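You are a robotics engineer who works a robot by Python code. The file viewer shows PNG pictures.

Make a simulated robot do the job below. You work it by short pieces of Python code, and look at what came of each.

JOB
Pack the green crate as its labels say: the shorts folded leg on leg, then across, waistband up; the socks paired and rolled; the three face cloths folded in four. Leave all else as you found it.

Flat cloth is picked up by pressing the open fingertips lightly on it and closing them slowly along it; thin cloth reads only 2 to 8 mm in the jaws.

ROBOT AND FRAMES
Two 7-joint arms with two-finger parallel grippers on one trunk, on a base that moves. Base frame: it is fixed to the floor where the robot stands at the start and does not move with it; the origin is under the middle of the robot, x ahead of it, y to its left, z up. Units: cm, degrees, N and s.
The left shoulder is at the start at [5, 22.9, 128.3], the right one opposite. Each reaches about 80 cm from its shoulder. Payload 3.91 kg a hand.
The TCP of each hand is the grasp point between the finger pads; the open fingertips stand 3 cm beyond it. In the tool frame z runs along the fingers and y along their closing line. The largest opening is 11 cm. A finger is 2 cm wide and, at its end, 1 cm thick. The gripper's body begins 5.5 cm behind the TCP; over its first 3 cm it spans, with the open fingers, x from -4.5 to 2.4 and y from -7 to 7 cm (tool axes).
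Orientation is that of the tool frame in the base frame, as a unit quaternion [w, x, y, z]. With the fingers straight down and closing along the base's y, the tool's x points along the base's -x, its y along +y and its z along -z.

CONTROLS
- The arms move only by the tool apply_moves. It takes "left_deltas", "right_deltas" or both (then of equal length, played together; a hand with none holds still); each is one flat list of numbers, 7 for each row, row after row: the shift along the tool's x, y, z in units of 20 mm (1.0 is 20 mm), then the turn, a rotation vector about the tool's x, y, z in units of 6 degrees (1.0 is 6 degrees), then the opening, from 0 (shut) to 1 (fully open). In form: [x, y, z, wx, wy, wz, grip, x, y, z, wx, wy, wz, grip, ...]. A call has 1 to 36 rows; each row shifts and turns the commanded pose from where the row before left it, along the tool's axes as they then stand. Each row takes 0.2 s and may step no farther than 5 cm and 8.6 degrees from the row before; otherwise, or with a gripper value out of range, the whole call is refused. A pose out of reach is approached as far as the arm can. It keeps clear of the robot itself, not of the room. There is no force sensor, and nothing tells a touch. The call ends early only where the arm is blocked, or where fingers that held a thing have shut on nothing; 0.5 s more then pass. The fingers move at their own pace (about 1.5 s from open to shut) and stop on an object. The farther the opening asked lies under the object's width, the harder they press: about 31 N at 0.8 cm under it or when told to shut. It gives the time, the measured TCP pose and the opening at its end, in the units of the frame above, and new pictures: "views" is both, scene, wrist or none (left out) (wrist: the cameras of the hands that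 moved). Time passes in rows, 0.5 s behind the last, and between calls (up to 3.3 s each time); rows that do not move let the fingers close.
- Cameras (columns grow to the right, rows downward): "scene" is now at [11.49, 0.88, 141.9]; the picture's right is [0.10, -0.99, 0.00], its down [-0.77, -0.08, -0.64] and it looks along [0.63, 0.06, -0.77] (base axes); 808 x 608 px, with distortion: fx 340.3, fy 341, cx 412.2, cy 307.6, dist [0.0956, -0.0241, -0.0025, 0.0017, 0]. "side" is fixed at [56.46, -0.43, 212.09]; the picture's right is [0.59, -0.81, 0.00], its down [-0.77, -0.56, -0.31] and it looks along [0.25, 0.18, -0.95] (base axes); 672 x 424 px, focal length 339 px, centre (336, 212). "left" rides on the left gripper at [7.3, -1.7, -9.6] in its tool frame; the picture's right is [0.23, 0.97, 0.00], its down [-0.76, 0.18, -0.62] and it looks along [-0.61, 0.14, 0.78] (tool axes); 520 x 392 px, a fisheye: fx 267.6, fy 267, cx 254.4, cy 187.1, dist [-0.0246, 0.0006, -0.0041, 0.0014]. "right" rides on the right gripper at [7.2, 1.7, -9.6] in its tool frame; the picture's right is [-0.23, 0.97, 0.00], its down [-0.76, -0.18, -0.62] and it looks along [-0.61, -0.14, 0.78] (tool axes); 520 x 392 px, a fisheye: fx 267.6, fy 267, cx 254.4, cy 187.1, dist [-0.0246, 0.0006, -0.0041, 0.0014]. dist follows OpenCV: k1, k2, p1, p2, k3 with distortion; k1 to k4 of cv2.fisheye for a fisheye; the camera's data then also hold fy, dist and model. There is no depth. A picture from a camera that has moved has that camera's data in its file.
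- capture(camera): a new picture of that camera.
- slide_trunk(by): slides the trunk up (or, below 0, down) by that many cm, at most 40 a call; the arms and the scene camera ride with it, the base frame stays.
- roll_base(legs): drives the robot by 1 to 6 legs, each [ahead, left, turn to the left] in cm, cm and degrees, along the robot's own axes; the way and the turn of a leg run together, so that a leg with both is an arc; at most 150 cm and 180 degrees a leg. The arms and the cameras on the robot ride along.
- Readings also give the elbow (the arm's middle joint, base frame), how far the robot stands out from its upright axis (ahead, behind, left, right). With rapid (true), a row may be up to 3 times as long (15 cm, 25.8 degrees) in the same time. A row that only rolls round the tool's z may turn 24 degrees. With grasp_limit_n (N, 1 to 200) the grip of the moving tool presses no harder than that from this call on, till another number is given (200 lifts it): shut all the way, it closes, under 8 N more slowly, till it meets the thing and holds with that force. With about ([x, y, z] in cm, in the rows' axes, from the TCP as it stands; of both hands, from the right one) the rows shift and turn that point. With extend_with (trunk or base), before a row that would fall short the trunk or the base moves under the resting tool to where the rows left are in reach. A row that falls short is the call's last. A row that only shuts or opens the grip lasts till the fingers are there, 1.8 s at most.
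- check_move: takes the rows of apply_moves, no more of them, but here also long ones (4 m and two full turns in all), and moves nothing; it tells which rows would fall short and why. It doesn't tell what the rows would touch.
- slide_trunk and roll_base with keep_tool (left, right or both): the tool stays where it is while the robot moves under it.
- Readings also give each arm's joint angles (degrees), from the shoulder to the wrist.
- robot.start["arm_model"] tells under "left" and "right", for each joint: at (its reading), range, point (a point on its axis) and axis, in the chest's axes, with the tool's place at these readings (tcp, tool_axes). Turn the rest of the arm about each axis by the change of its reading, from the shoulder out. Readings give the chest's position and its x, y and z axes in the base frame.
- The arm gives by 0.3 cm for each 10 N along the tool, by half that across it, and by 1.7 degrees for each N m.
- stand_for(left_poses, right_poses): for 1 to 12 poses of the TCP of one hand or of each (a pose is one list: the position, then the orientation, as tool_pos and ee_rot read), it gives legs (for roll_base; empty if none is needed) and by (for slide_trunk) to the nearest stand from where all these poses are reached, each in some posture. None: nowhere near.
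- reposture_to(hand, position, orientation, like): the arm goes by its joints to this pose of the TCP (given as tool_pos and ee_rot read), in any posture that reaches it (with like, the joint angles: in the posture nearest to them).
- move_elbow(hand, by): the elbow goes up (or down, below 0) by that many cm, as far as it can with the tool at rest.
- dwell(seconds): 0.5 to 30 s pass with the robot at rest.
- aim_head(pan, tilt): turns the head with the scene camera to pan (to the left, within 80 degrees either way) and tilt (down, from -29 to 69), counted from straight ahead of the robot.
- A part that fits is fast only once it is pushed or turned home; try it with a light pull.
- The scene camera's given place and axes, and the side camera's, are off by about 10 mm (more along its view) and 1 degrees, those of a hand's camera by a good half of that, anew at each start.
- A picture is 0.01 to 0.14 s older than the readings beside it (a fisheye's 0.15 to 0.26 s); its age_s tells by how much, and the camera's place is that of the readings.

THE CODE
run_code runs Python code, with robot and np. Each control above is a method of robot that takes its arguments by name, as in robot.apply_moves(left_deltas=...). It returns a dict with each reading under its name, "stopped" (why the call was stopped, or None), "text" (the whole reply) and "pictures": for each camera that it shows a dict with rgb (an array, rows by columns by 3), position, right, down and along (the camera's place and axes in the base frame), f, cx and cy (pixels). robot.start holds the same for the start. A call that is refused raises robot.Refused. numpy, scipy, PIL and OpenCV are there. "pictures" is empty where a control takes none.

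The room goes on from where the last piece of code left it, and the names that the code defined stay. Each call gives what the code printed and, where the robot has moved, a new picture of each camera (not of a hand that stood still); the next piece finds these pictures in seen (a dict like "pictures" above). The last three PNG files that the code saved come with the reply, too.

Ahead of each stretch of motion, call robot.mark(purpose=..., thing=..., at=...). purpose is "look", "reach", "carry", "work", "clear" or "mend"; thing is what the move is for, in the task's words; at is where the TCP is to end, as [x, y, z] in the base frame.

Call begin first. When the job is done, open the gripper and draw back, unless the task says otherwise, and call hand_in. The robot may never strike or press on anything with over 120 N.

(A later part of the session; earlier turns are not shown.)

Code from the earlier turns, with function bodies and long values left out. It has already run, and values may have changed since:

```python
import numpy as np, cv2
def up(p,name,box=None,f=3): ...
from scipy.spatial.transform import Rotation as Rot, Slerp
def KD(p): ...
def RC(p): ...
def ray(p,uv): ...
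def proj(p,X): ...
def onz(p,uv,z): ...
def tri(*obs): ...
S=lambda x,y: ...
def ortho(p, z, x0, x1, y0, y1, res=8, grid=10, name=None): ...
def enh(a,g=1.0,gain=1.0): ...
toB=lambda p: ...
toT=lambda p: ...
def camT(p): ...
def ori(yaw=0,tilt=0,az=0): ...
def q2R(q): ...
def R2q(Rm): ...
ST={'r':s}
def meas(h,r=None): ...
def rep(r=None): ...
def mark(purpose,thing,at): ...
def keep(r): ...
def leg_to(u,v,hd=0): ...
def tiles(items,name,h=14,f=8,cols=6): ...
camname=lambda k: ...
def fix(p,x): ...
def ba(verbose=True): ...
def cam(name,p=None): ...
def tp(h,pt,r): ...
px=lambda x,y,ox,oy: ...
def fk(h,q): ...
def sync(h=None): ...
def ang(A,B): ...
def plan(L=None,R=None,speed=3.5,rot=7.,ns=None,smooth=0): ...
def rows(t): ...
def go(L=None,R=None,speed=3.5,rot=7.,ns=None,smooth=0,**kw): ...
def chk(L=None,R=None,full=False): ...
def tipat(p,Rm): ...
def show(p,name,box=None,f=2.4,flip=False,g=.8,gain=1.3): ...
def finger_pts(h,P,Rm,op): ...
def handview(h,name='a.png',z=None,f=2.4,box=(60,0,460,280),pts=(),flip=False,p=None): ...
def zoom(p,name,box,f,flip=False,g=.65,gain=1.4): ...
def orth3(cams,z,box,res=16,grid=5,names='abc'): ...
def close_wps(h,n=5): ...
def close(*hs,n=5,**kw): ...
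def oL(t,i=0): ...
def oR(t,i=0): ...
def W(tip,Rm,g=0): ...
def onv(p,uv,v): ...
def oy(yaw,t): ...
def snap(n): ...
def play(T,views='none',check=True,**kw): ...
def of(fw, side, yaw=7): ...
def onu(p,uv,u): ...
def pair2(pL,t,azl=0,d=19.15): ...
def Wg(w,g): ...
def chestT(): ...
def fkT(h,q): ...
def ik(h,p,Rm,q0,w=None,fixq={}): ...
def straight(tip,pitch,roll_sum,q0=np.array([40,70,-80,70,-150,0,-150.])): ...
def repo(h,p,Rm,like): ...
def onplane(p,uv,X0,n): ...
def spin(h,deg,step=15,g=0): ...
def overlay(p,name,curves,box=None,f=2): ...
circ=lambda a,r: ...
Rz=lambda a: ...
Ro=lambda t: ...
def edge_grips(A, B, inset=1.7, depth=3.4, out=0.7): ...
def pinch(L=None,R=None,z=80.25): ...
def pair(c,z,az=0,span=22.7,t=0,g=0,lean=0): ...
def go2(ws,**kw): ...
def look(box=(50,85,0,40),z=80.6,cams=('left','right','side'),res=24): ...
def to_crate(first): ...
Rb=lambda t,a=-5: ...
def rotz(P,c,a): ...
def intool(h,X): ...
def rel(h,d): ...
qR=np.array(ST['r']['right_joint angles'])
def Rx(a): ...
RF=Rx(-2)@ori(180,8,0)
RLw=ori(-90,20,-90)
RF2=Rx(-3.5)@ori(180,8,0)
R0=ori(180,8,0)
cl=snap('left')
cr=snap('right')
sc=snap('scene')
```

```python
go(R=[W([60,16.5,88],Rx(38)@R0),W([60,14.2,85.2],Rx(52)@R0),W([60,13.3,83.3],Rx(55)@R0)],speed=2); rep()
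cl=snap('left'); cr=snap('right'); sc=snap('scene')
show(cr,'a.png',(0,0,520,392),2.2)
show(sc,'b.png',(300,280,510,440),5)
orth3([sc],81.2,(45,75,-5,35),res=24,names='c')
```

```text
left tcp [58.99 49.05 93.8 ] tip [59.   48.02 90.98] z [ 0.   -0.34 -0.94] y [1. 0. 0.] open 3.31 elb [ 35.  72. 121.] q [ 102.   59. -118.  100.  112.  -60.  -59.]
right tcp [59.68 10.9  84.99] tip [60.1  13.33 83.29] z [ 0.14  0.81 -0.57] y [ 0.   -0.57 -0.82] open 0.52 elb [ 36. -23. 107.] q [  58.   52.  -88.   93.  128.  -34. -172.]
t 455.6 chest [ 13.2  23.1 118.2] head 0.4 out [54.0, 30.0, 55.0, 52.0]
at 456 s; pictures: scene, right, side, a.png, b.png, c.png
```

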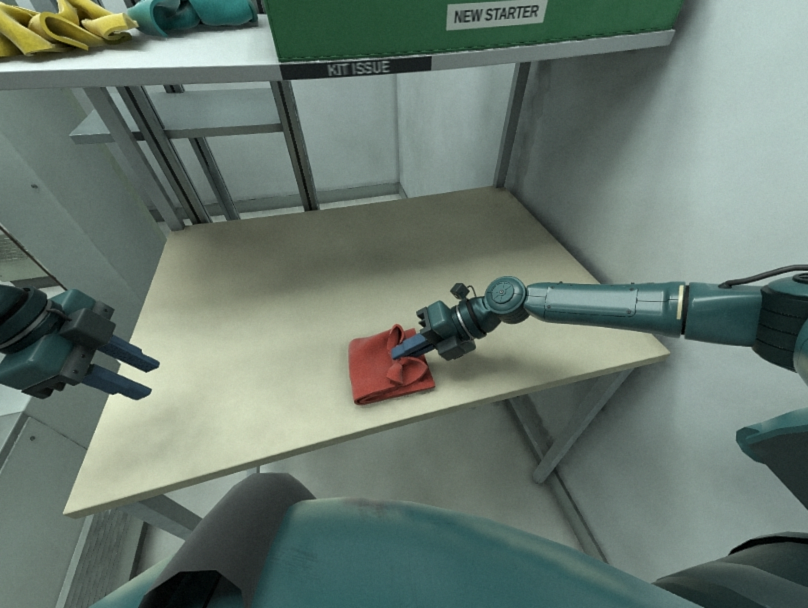

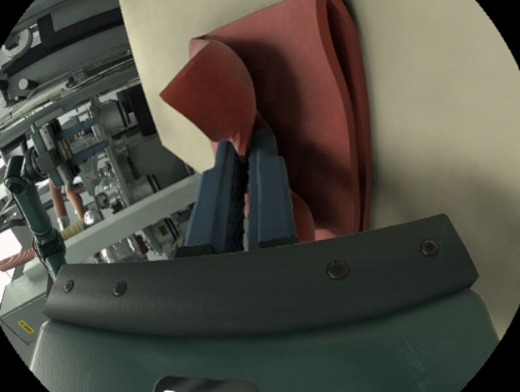

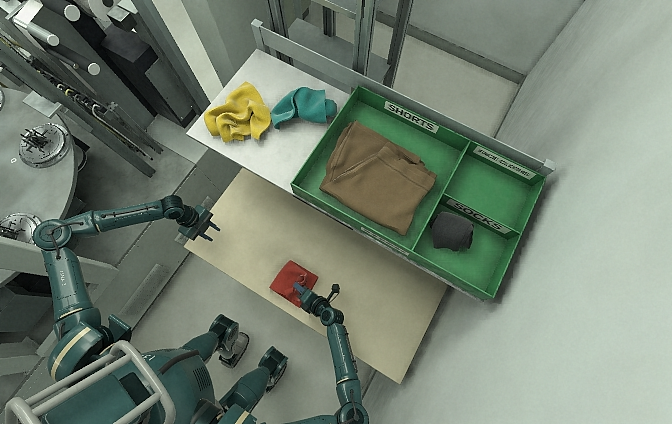

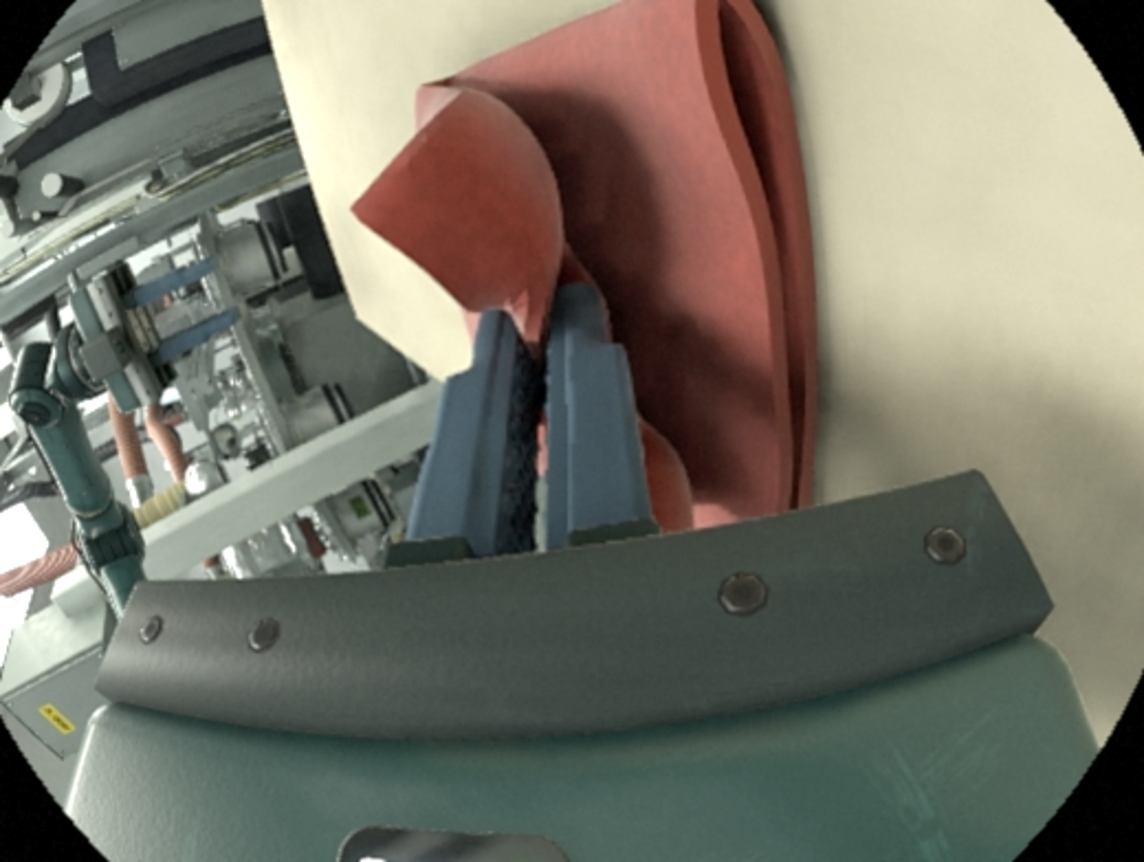

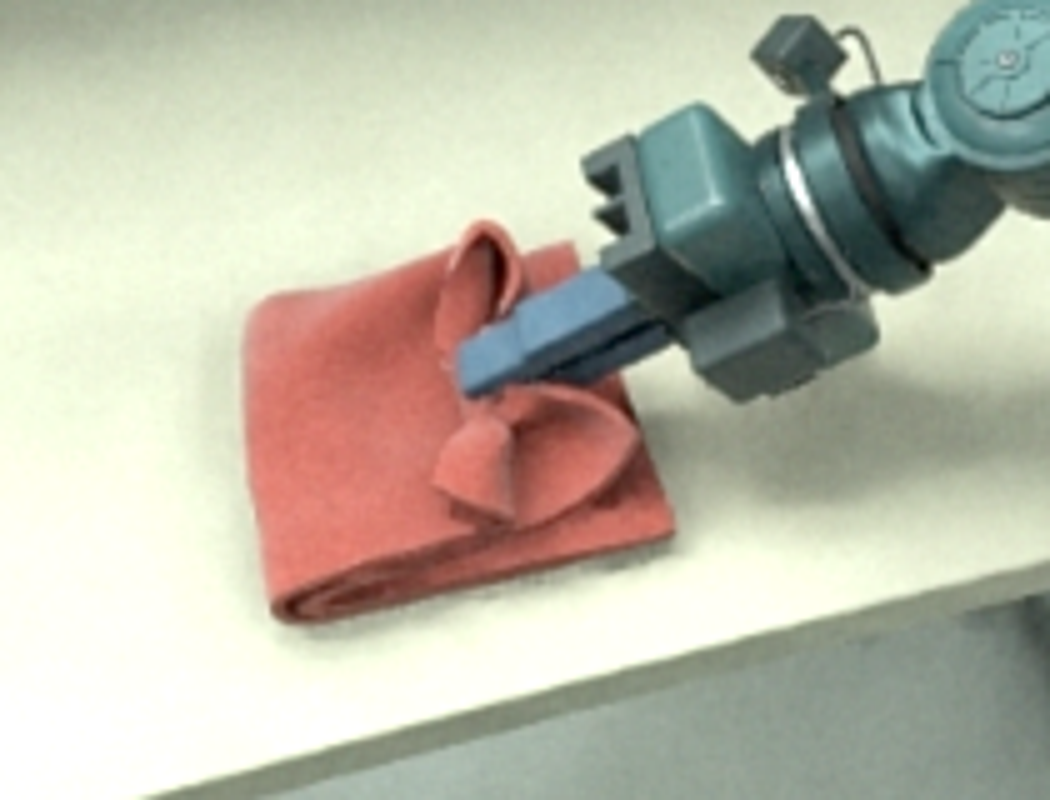

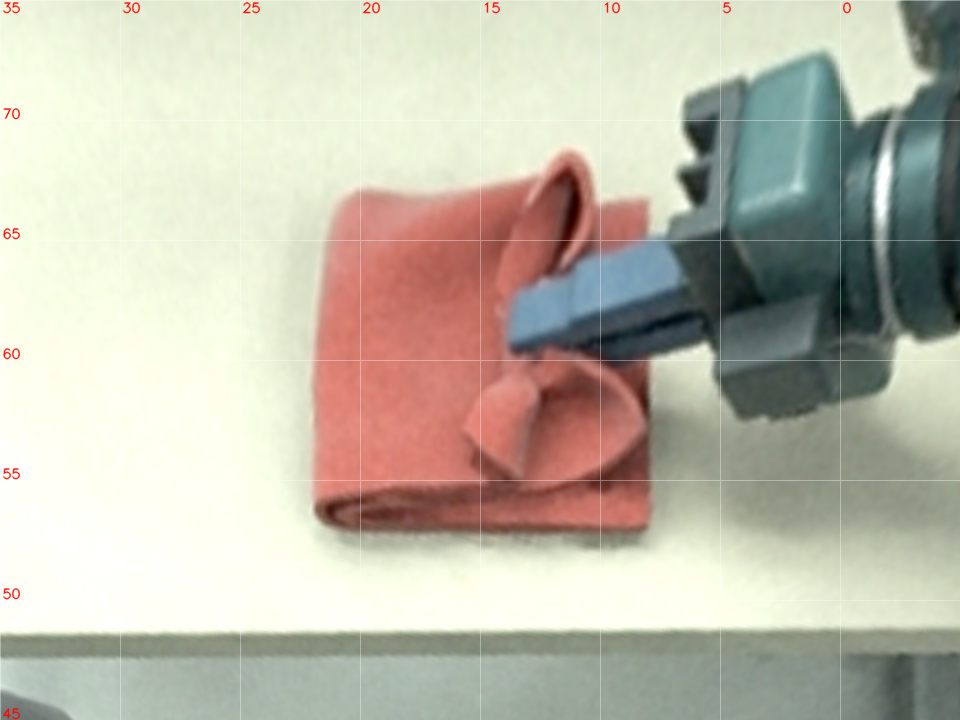

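```python
R1=Rx(55)@R0
go(R=[W([60,12.2,83.2],R1)],speed=1.5)
mark('clear','red face cloth',tipat([58,2,86],R1))
R2=Rz(-8)@Rx(52)@R0
go(R=[W([60,12.2,83.4],R1,.2),W([60,8.5,83.4],R1,.2),W([59.5,5,83.8],R1,.25),W([57.5,1.5,86],R2,.3)],speed=[1,1.6,2,3],ns=[2]); rep()
cl=snap('left'); cr=snap('right'); sc=snap('scene')
show(cr,'a.png',(0,0,520,392),2.2)
show(sc,'b.png',(300,280,510,440),5)
orth3([sc],81.5,(45,75,-5,35),res=24,names='c')
```

```text
left tcp [59.   49.05 93.78] tip [59.01 48.02 90.96] z [ 0.   -0.34 -0.94] y [1. 0. 0.] open 3.31 elb [ 35.  72. 121.] q [ 102.   58. -119.   99.  112.  -60.  -59.]
right tcp [56.86 -0.73 87.8 ] tip [57.61  1.53 85.98] z [ 0.25  0.75 -0.61] y [-0.08 -0.61 -0.79] open 3.28 elb [ 26. -27. 106.] q [  24.   65.  -43.  101.  113.  -47. -164.]
t 458.7 chest [ 13.2  23.1 118.4] head 0.4 out [52.0, 30.0, 55.0, 57.0]
at 459 s; pictures: scene, right, side, a.png, b.png, c.png
```

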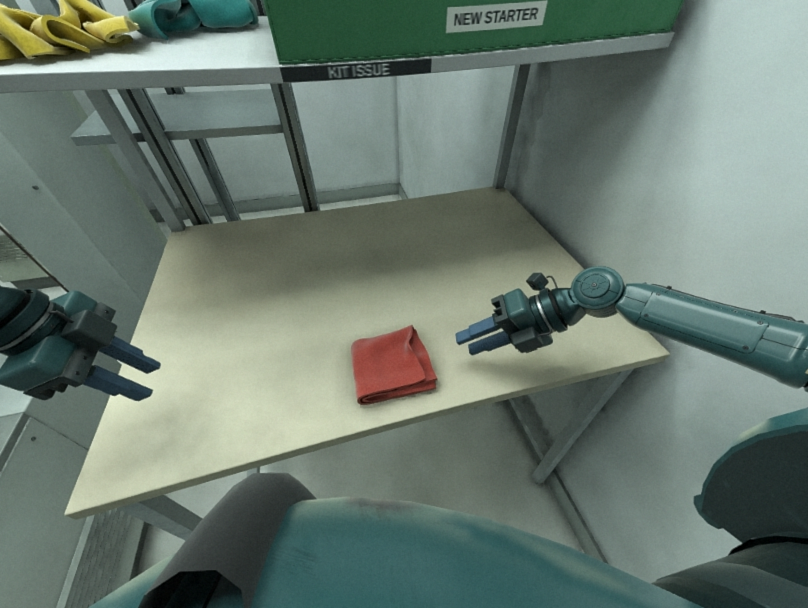

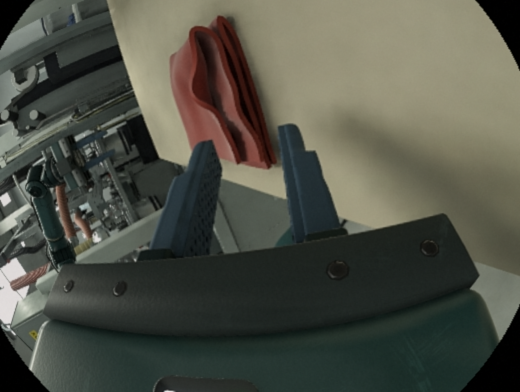

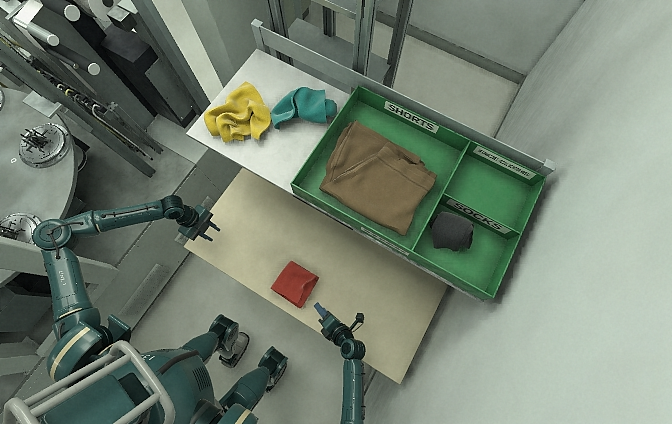

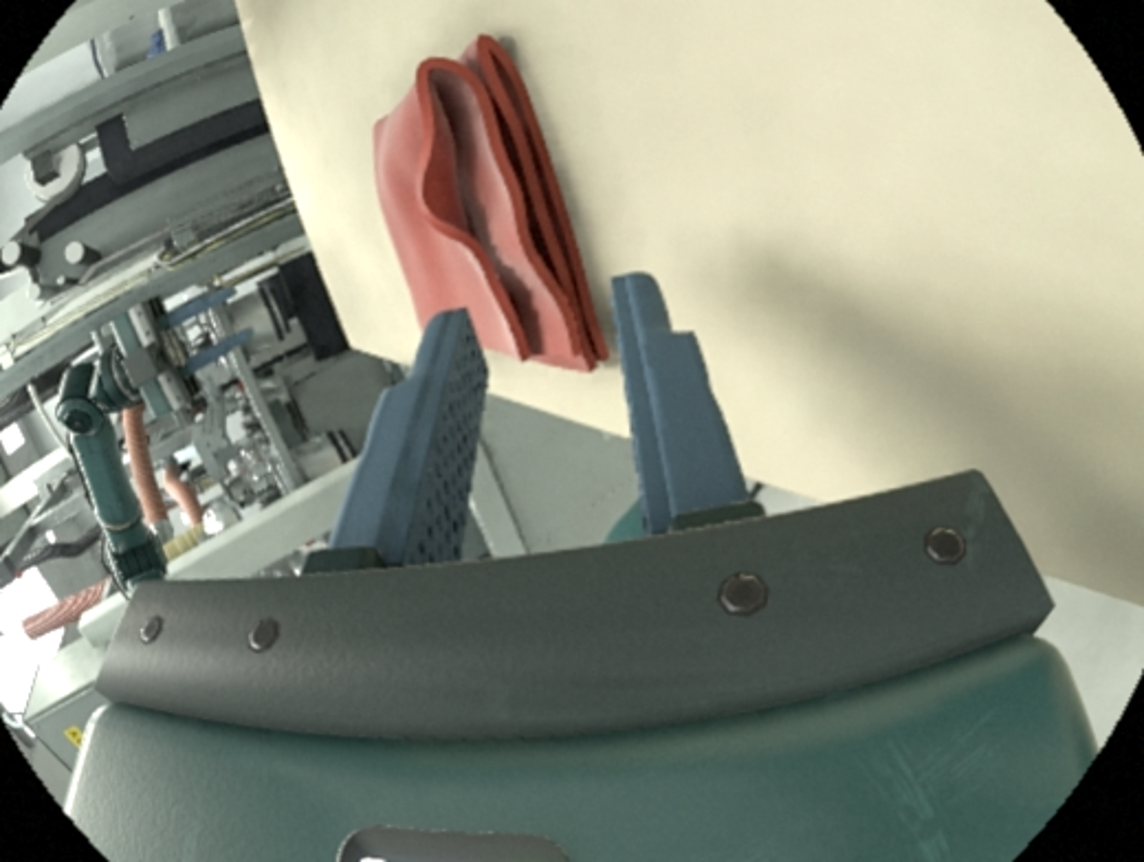

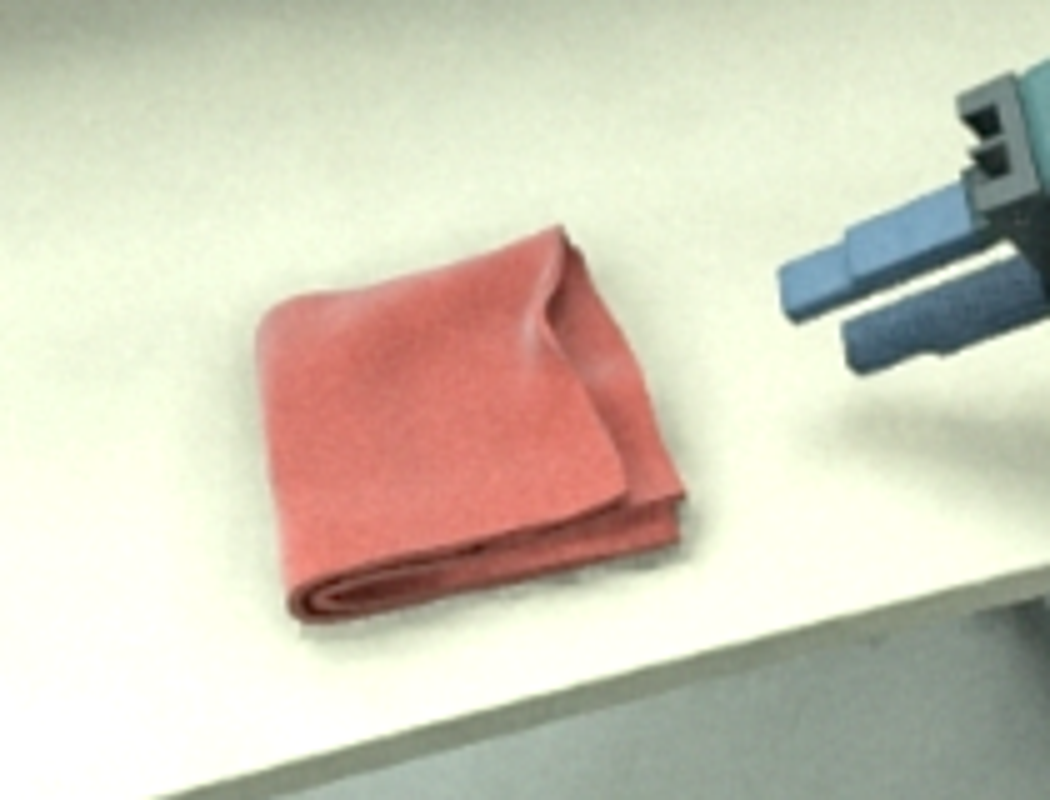

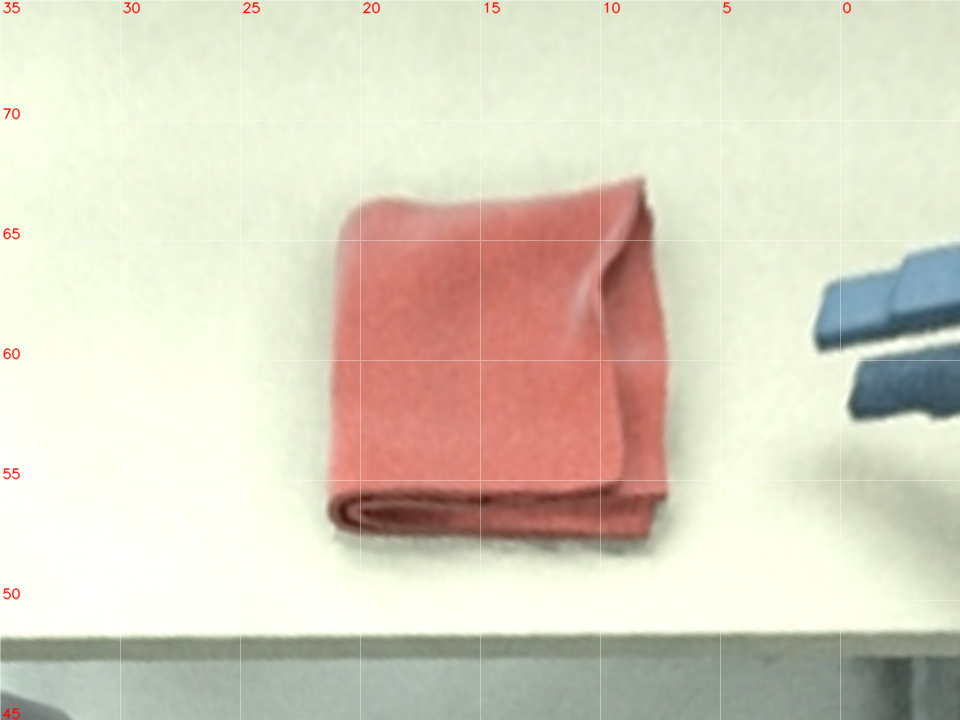

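```python
qR=np.array(ST['r']['right_joint angles']); qL=np.array(ST['r']['left_joint angles'])
RP=ori(125,90,35)
wr=[W([50,4.5,87],ori(150,62,60),.4),W([44.5,9,84.5],ori(132,80,42),.41),W([45.4,12.85,82.05],RP,.41),W([47.8,14.55,82.05],RP,.41)]
q=qR
for w in wr:
    s=ik('right',w[0],w[1],q); print(s); q=s[0]
wl=[W([60.5,36,90],RLw,.2),W([62,22,87],RLw,.2),W([62.3,15.5,84.8],RLw,.2),W([62.3,15.3,83.2],RLw,.2)]
q=qL
for w in wl:
    s=ik('left',w[0],w[1],q); print(s); q=s[0]
chk(L=wl,R=wr)
```

```text
(array([  -2.,   78.,  -37.,  122.,  128.,  -15., -169.]), np.float64(0.0), np.float64(0.0), array([ 20., -30., 111.]))
(array([ -10.,   68.,  -57.,  124.,   75.,   30., -133.]), np.float64(0.0), np.float64(0.0), array([ 17., -28., 105.]))
(array([  -9.,   51.,  -61.,  112.,   66.,   40., -134.]), np.float64(0.0), np.float64(0.0), array([ 16., -23.,  98.]))
(array([  -6.,   47.,  -60.,  110.,   69.,   36., -136.]), np.float64(0.0), np.float64(0.0), array([ 17., -21.,  96.]))
(array([ 100.,   41., -117.,   98.,  109.,  -53.,  -43.]), np.float64(0.0), np.float64(0.0), array([ 42.,  65., 122.]))
(array([  94.,   17., -115.,   84.,  108.,  -49.,  -32.]), np.float64(0.0), np.float64(0.0), array([ 48.,  53., 119.]))
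(array([  89.,    5., -115.,   73.,  108.,  -48.,  -30.]), np.float64(0.0), np.float64(0.0), array([ 49.,  47., 117.]))
(array([  88.,    4., -115.,   71.,  108.,  -47.,  -31.]), np.float64(0.0), np.float64(0.0), array([ 49.,  47., 116.]))
right hand would fall short: row 4, 5, 6 (row 4: joint 7 at its end (1 is at the shoulder); short by 1.6 cm and 5.0 degrees; another posture of the arm reaches the last pose; with extend_with the robot looks for a place from which the rows are in reach)
at 459 s; pictures: scene, side
```

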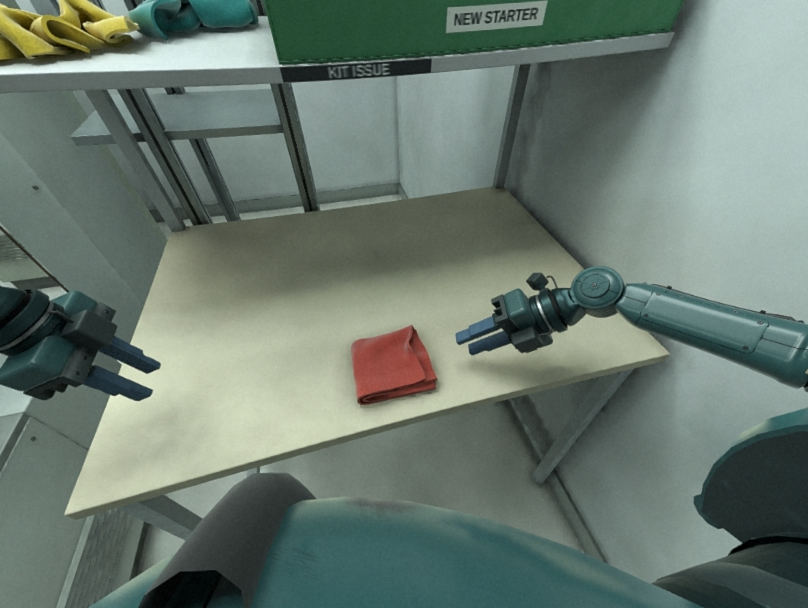

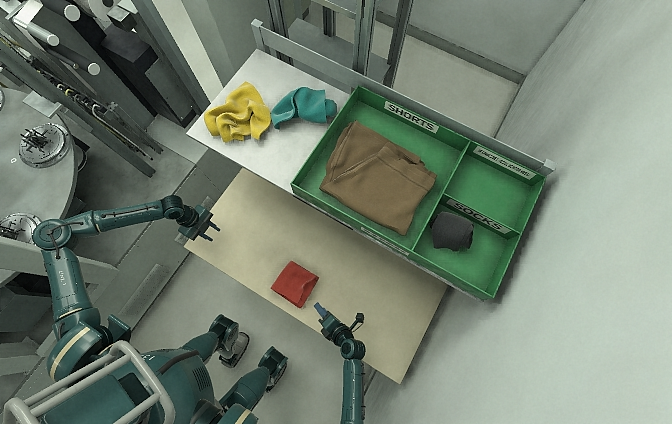

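```python
def ok(L=None,R=None,**k):
    T=plan(L,R,**k); n=len(next(iter(T.values())))-1; idx=np.unique(np.linspace(0,n,min(n,36)+1).round().astype(int))
    c=robot.check_move(**{h+'_deltas':[float(x) for x in rows([t[i] for i in idx]).ravel()] for h,t in T.items()})
    return ('every row is in reach' in c['text']), c['text'][:260]
end=[W([45.4,12.85,82.05],RP,.41),W([47.8,14.55,82.05],RP,.41)]
for name,w in dict(a=[W([51,2,87],ori(130,62,40),.4),W([45.5,8,85],ori(122,80,32),.41)],
                   b=[W([53,0,87.5],ori(120,65,30),.4),W([46.5,7,85.5],ori(120,85,30),.41)],
                   c=[W([51,4,88],ori(150,80,60),.4),W([45,9,85],ori(135,90,45),.41)],
                   d=[W([50,4.5,87],ori(125,62,55),.4),W([44.5,9,84.5],ori(110,80,40),.41)]).items():
    print(name,ok(R=w+end))
```

```text
a (True, 'every row is in reach')
b (True, 'every row is in reach')
c (False, 'right hand would fall short: row 7, 8, 9, 10 (row 7: joint 7 at its end (1 is at the shoulder); short by 3.0 cm and 6.0 degrees; another posture of the arm reaches the last pose; with extend_with the robot looks for a place from which the rows are in reach)')
d (False, 'right hand would fall short: row 12, 13, 14 (row 12: joint 7 at its end (1 is at the shoulder); short by 1.3 cm and 6.0 degrees; another posture of the arm reaches the last pose; with extend_with the robot looks for a place from which the rows are in reach)')
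at 459 s; pictures: scene, side
```

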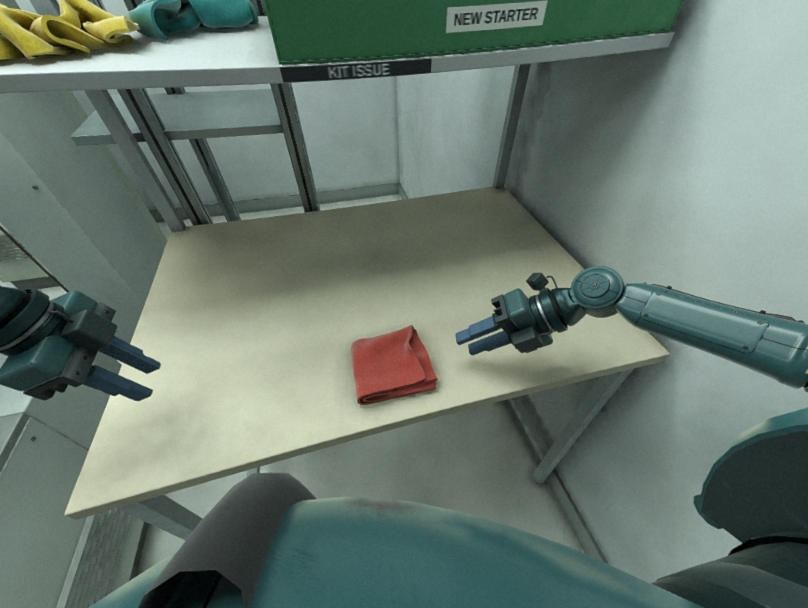

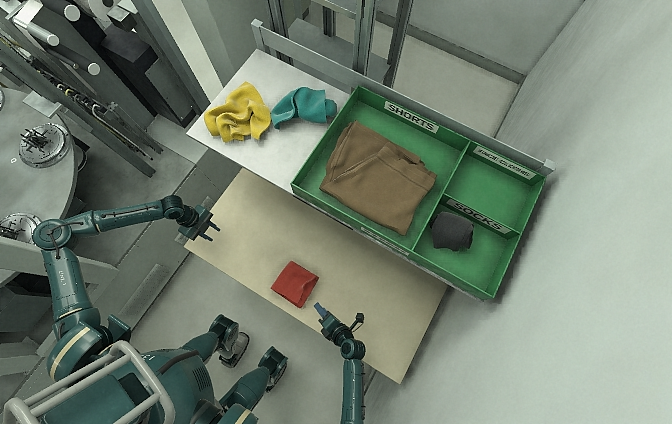

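```python
wr=[W([51,3.5,87],ori(128,62,38),.4),W([45.5,8.5,85],ori(122,80,32),.41)]+end
print(ok(L=wl,R=wr))
mark('reach','folded red face cloth',tipat([47.8,14.55,82.05],RP))
go(L=wl,R=wr,speed=[3.5,3,2.5,1.5],rot=6); rep()
cl=snap('left'); cr=snap('right'); sc=snap('scene')
show(cr,'a.png',(0,0,520,392),2.2); show(cl,'c.png',(0,0,520,392),2.2)
show(sc,'b.png',(300,300,560,520),4.5)
```

```text
(True, 'every row is in reach')
left tcp [62.3  16.32 85.94] tip [62.3  15.31 83.12] z [ 0.   -0.34 -0.94] y [ 1.  0. -0.] open 2.17 elb [ 49.  47. 116.] q [  88.    4. -116.   71.  108.  -47.  -31.]
right tcp [45.46 12.92 82.05] tip [47.91 14.64 82.06] z [0.82 0.57 0.  ] y [ 0. -0. -1.] open 4.38 elb [  7. -13.  93.] q [-29.  28. -26. 110.   6.  18. -88.]
t 462.8 chest [ 13.2  23.1 118.2] head 0.4 out [55.0, 30.0, 30.0, 43.0]
at 463 s; pictures: scene, right, left, side, a.png, c.png, b.png
```

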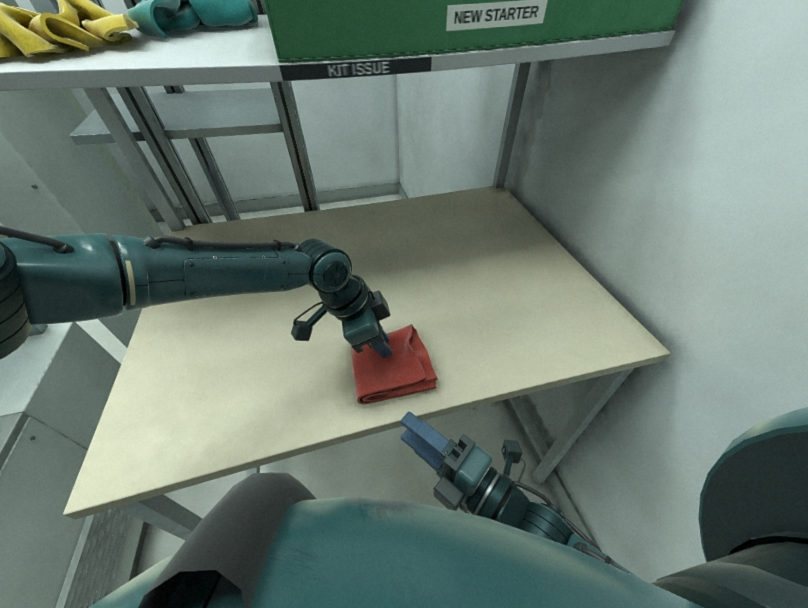

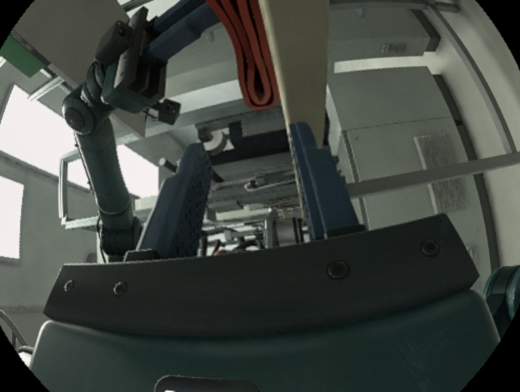

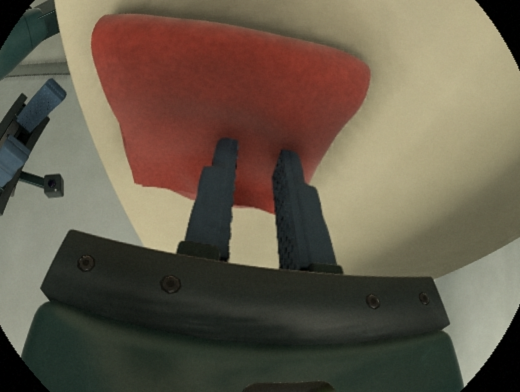

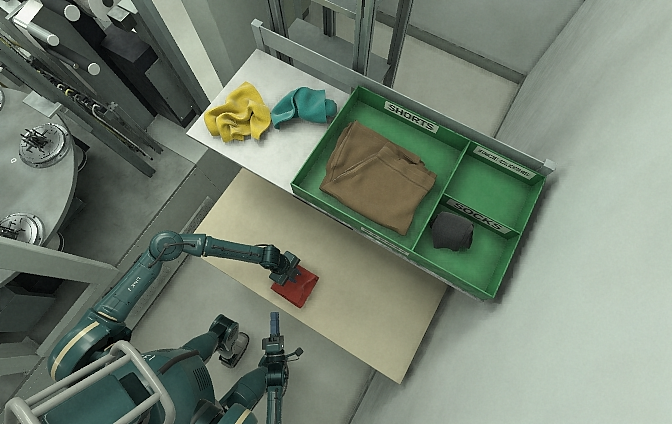

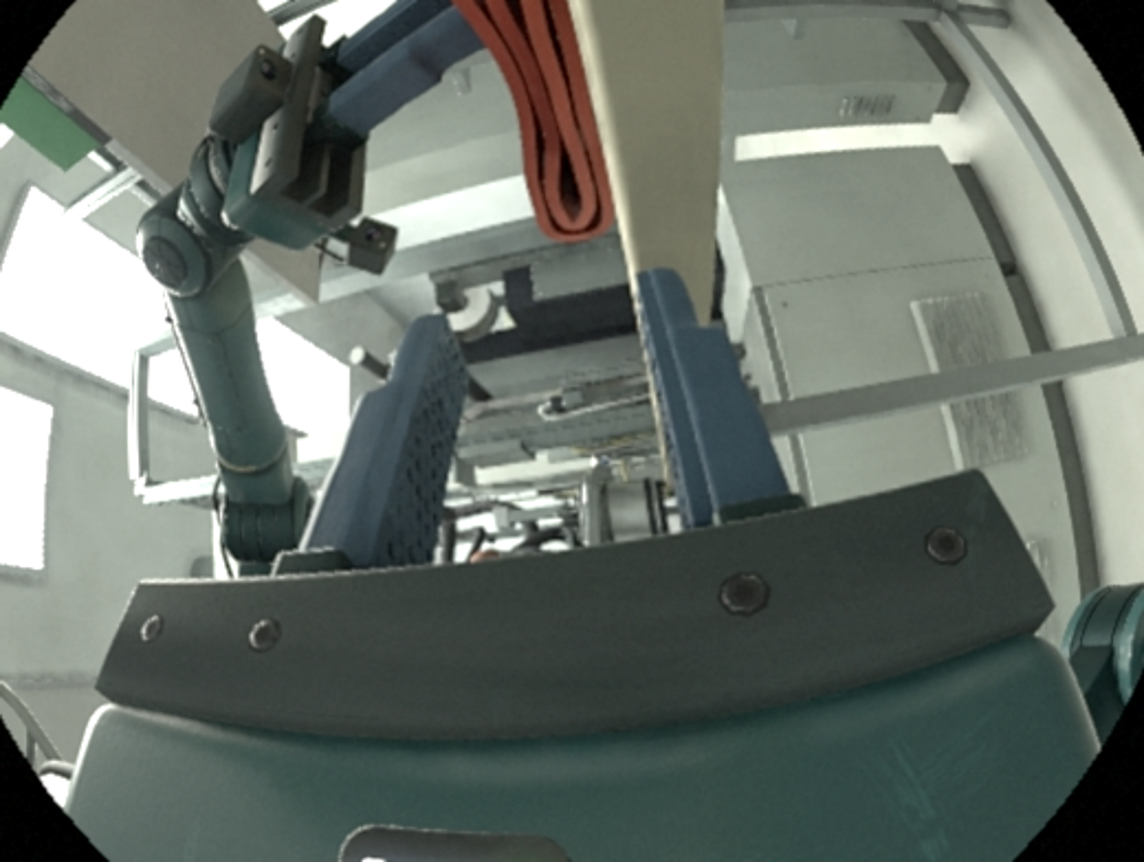

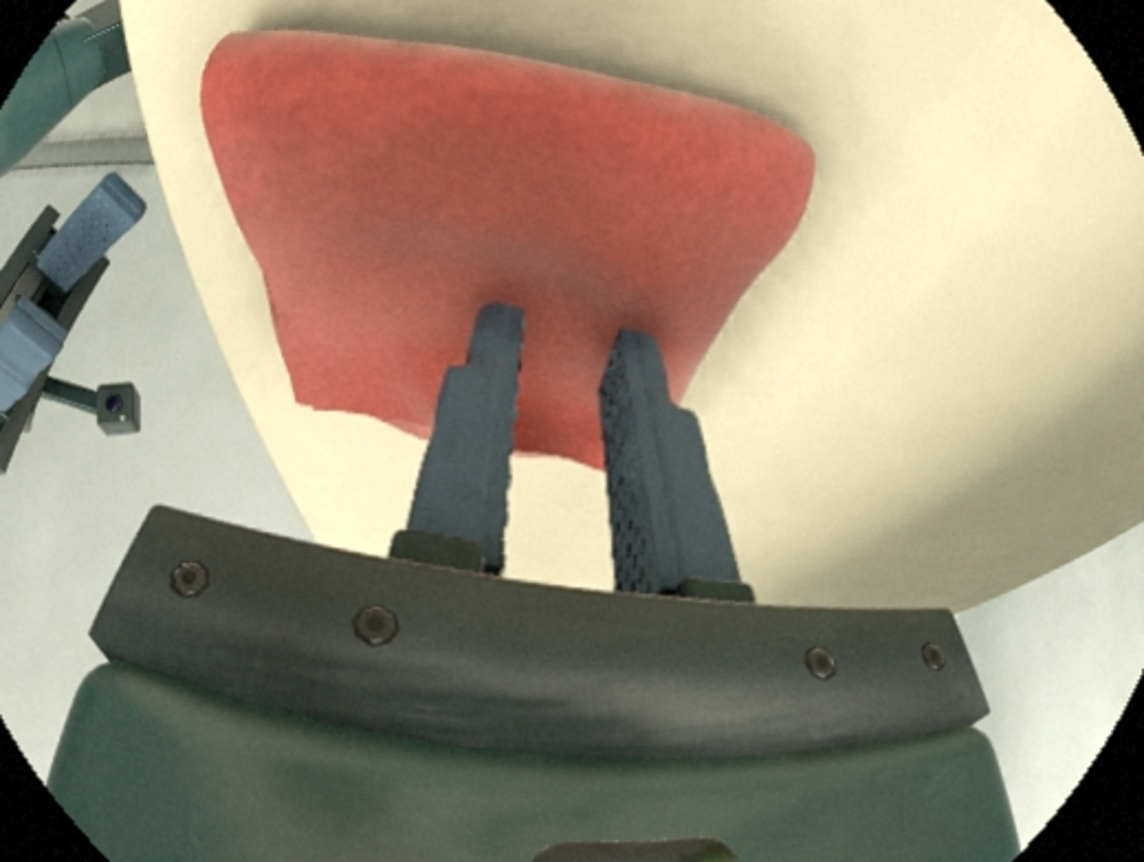

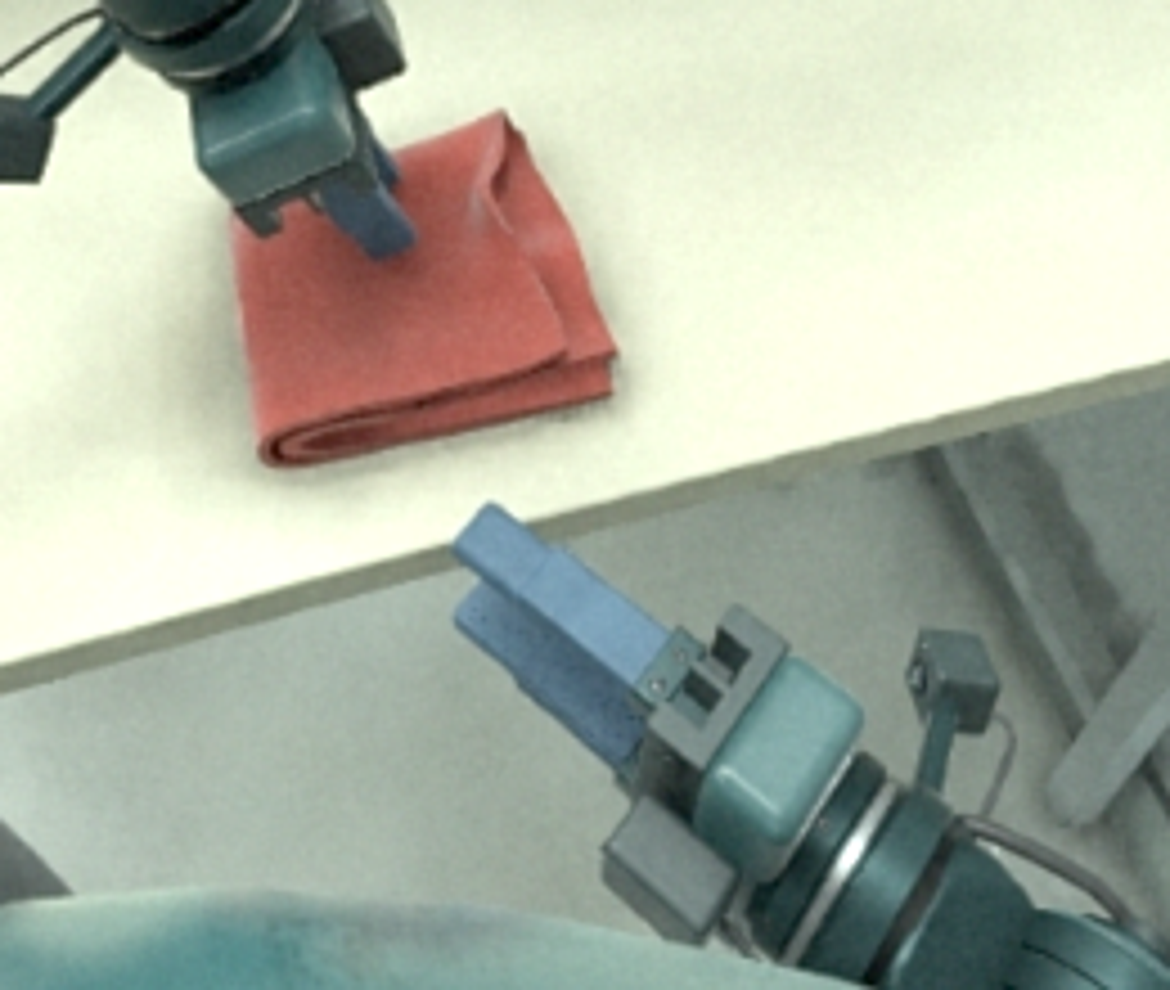

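```python
mark('work','folded red face cloth, slide to the table edge',tipat([53.7,15.3,81.55],RLw))
go(L=[W([62.3,15.3,81.55],RLw,.2),W([53.7,15.3,81.55],RLw,.2)],R=[W([48.25,14.8,81.8],RP,.41),None],speed=[.9,1.3]); rep()
cl=snap('left'); cr=snap('right'); sc=snap('scene')
show(cr,'a.png',(0,0,520,392),2.2); show(cl,'c.png',(0,0,520,392),2.2)
show(sc,'b.png',(300,300,560,520),4.5)
```

```text
left tcp [53.83 16.33 84.5 ] tip [53.85 15.29 81.68] z [ 0.01 -0.34 -0.94] y [1.   0.   0.01] open 2.15 elb [ 49.  48. 119.] q [  93.    6. -124.   92.   95.  -36.   -8.]
right tcp [45.84 13.06 81.77] tip [48.3  14.78 81.78] z [0.82 0.57 0.  ] y [ 0. -0. -1.] open 4.38 elb [  7. -13.  93.] q [-28.  27. -27. 109.   6.  18. -87.]
t 465.3 chest [ 13.2  23.1 118.4] head 0.4 out [46.0, 30.0, 30.0, 43.0]
at 465 s; pictures: scene, right, left, side, a.png, c.png, b.png
```

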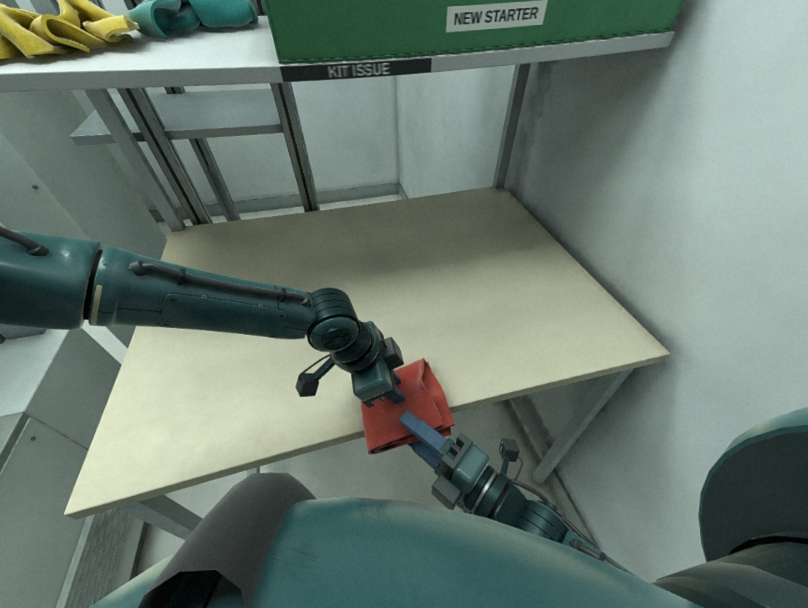

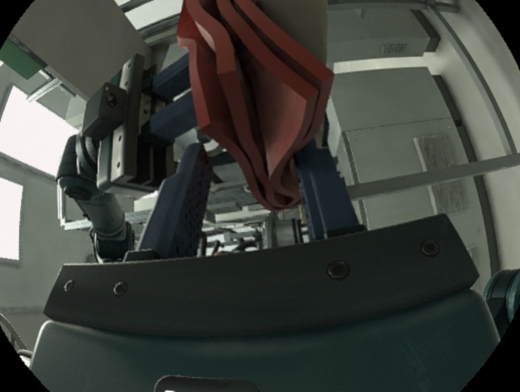

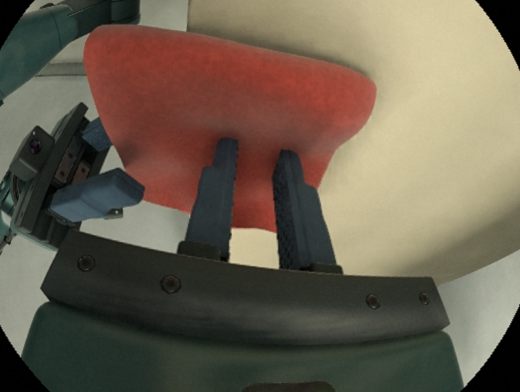

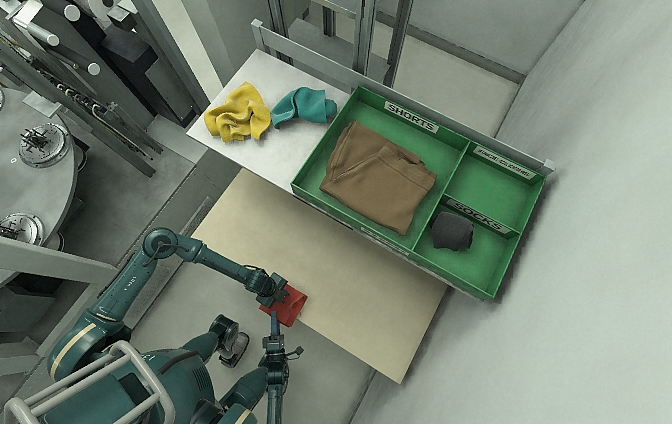

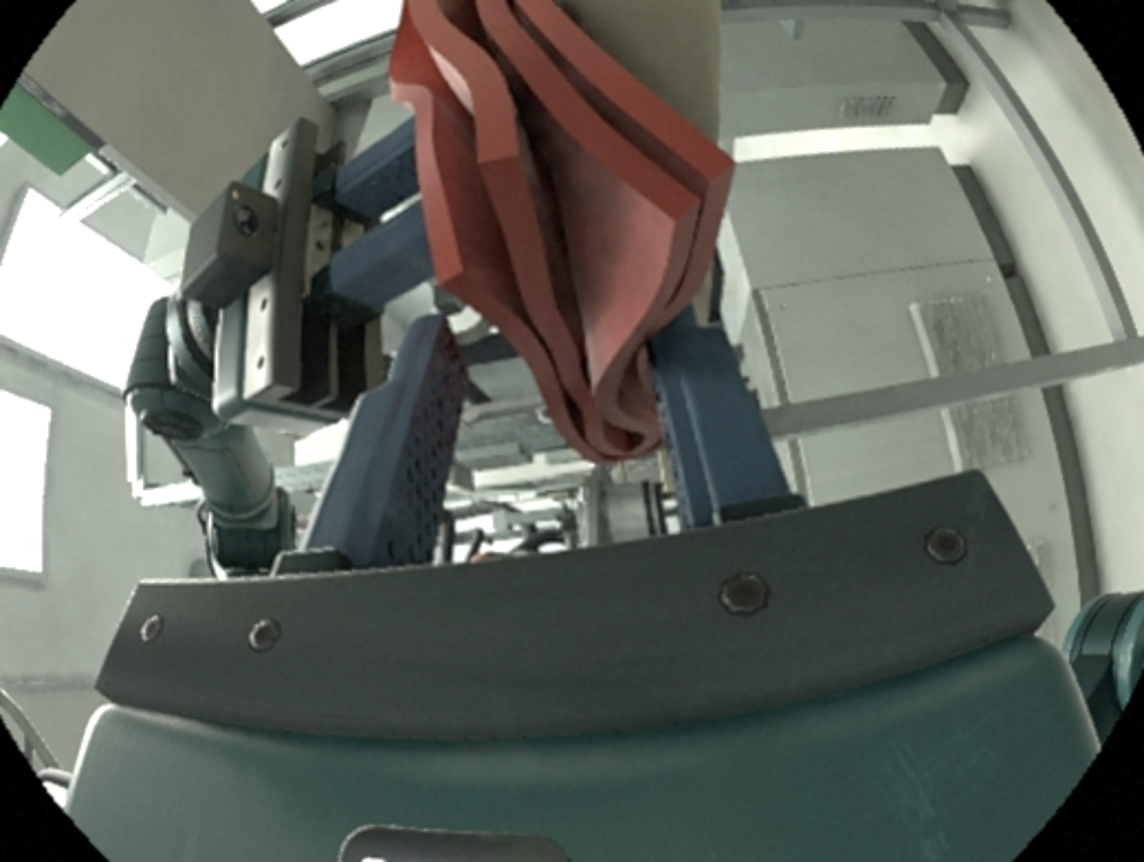

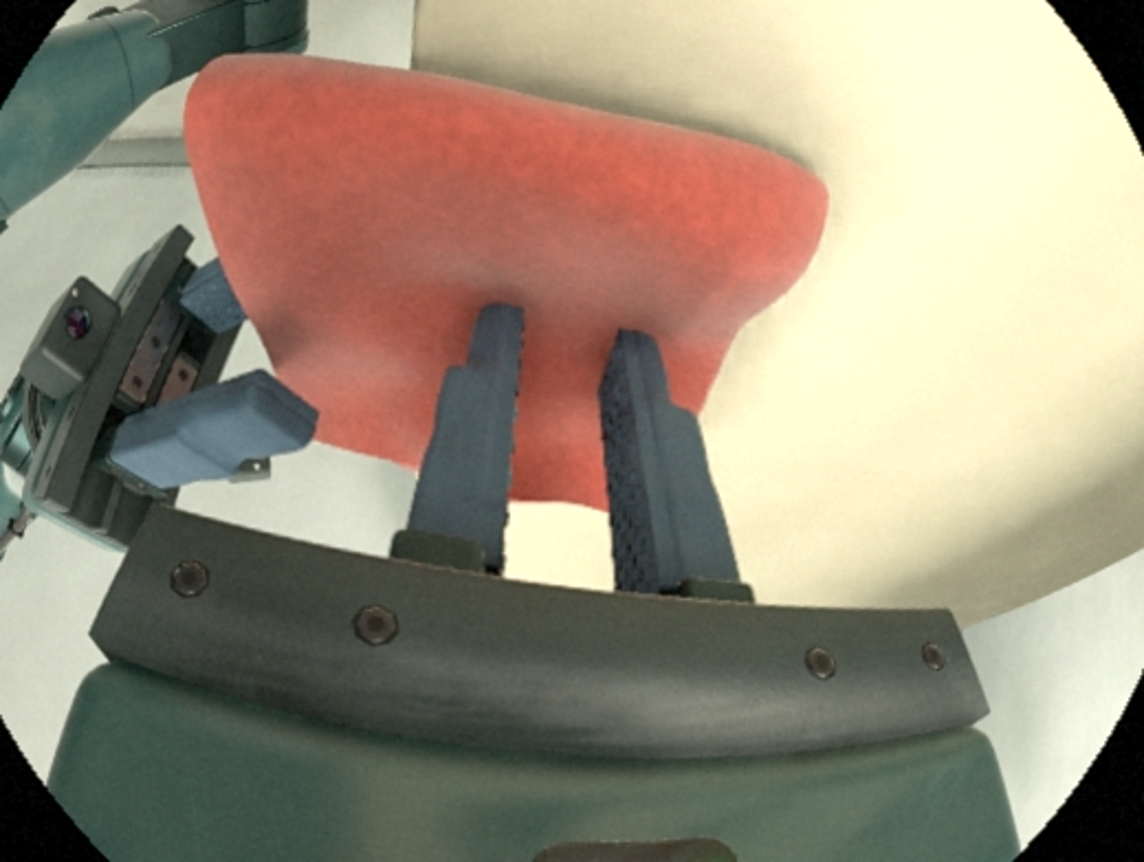

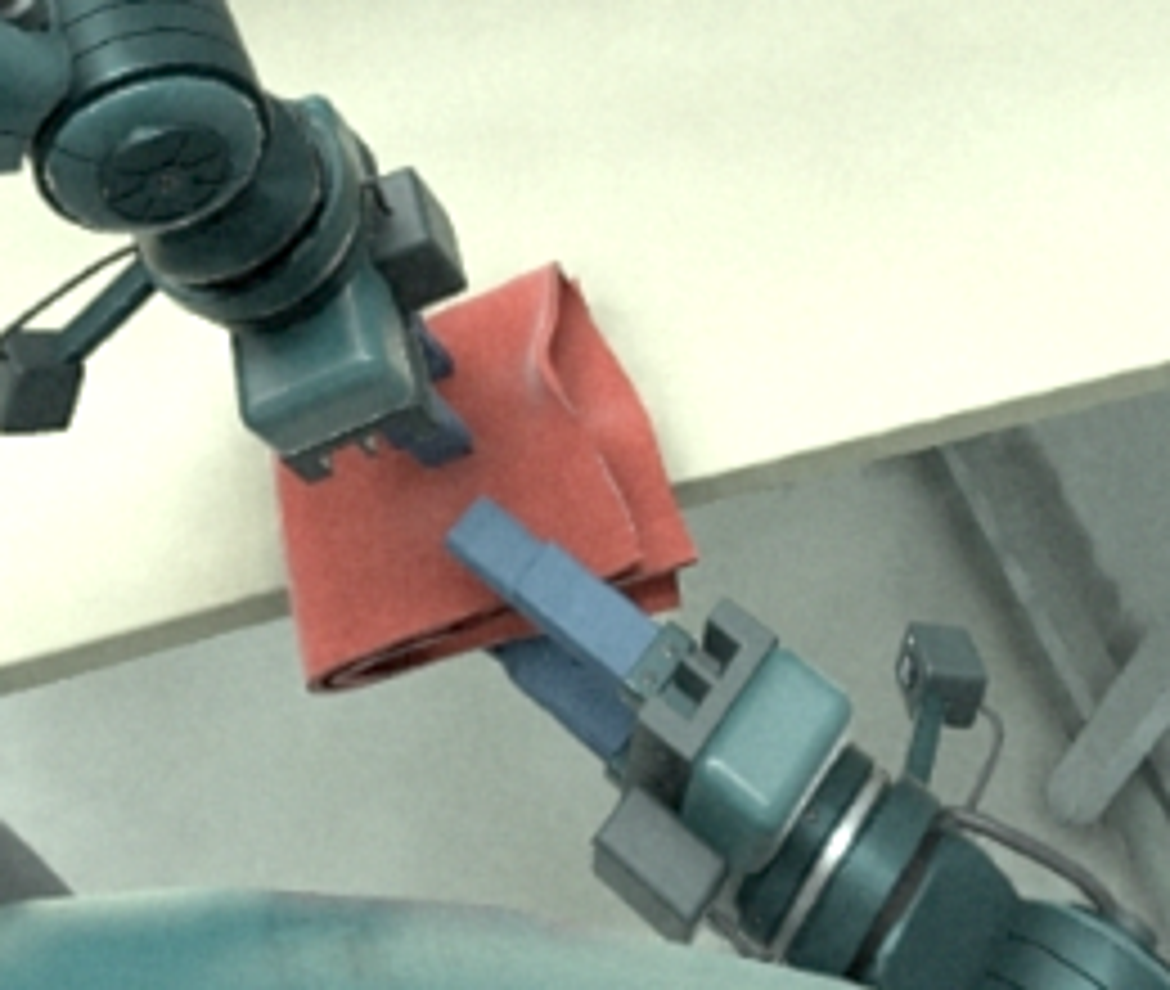

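```python
def Ry(a): return Rot.from_euler('y',a,degrees=True).as_matrix()
mark('reach','folded red face cloth',tipat([48.25,14.8,80.85],RP))
go(R=[W([48.25,14.8,81.3],RP,.25),W([48.25,14.8,80.85],RP,.14),(None,None,0)],ns=[2,2]); rep()
wl=[W([54.5,19,86],RLw,.2),W([57,33,94],RLw,.2),W([60,43,104],ori(-60,25,-40),.25)]
wr=[None,W([51,14.8,86.5],Ry(45)@RP,0),W([55,13,95],Rz(-15)@Ry(90)@RP,0)]
print(ok(L=wl,R=wr))
```

```text
left tcp [53.82 16.33 84.5 ] tip [53.84 15.29 81.68] z [ 0.01 -0.34 -0.94] y [ 1.   -0.    0.01] open 2.15 elb [ 49.  48. 119.] q [  93.    6. -124.   92.   95.  -36.   -8.]
right tcp [45.9  13.12 80.79] tip [48.36 14.84 80.81] z [0.82 0.57 0.01] y [ 0.01 -0.   -1.  ] open 1.01 elb [  7. -13.  93.] q [-27.  27. -27. 107.   6.  20. -87.]
t 467.0 chest [ 13.2  23.1 118.4] head 0.4 out [46.0, 30.0, 30.0, 43.0]
(True, 'every row is in reach')
at 467 s; pictures: scene, right, side
```

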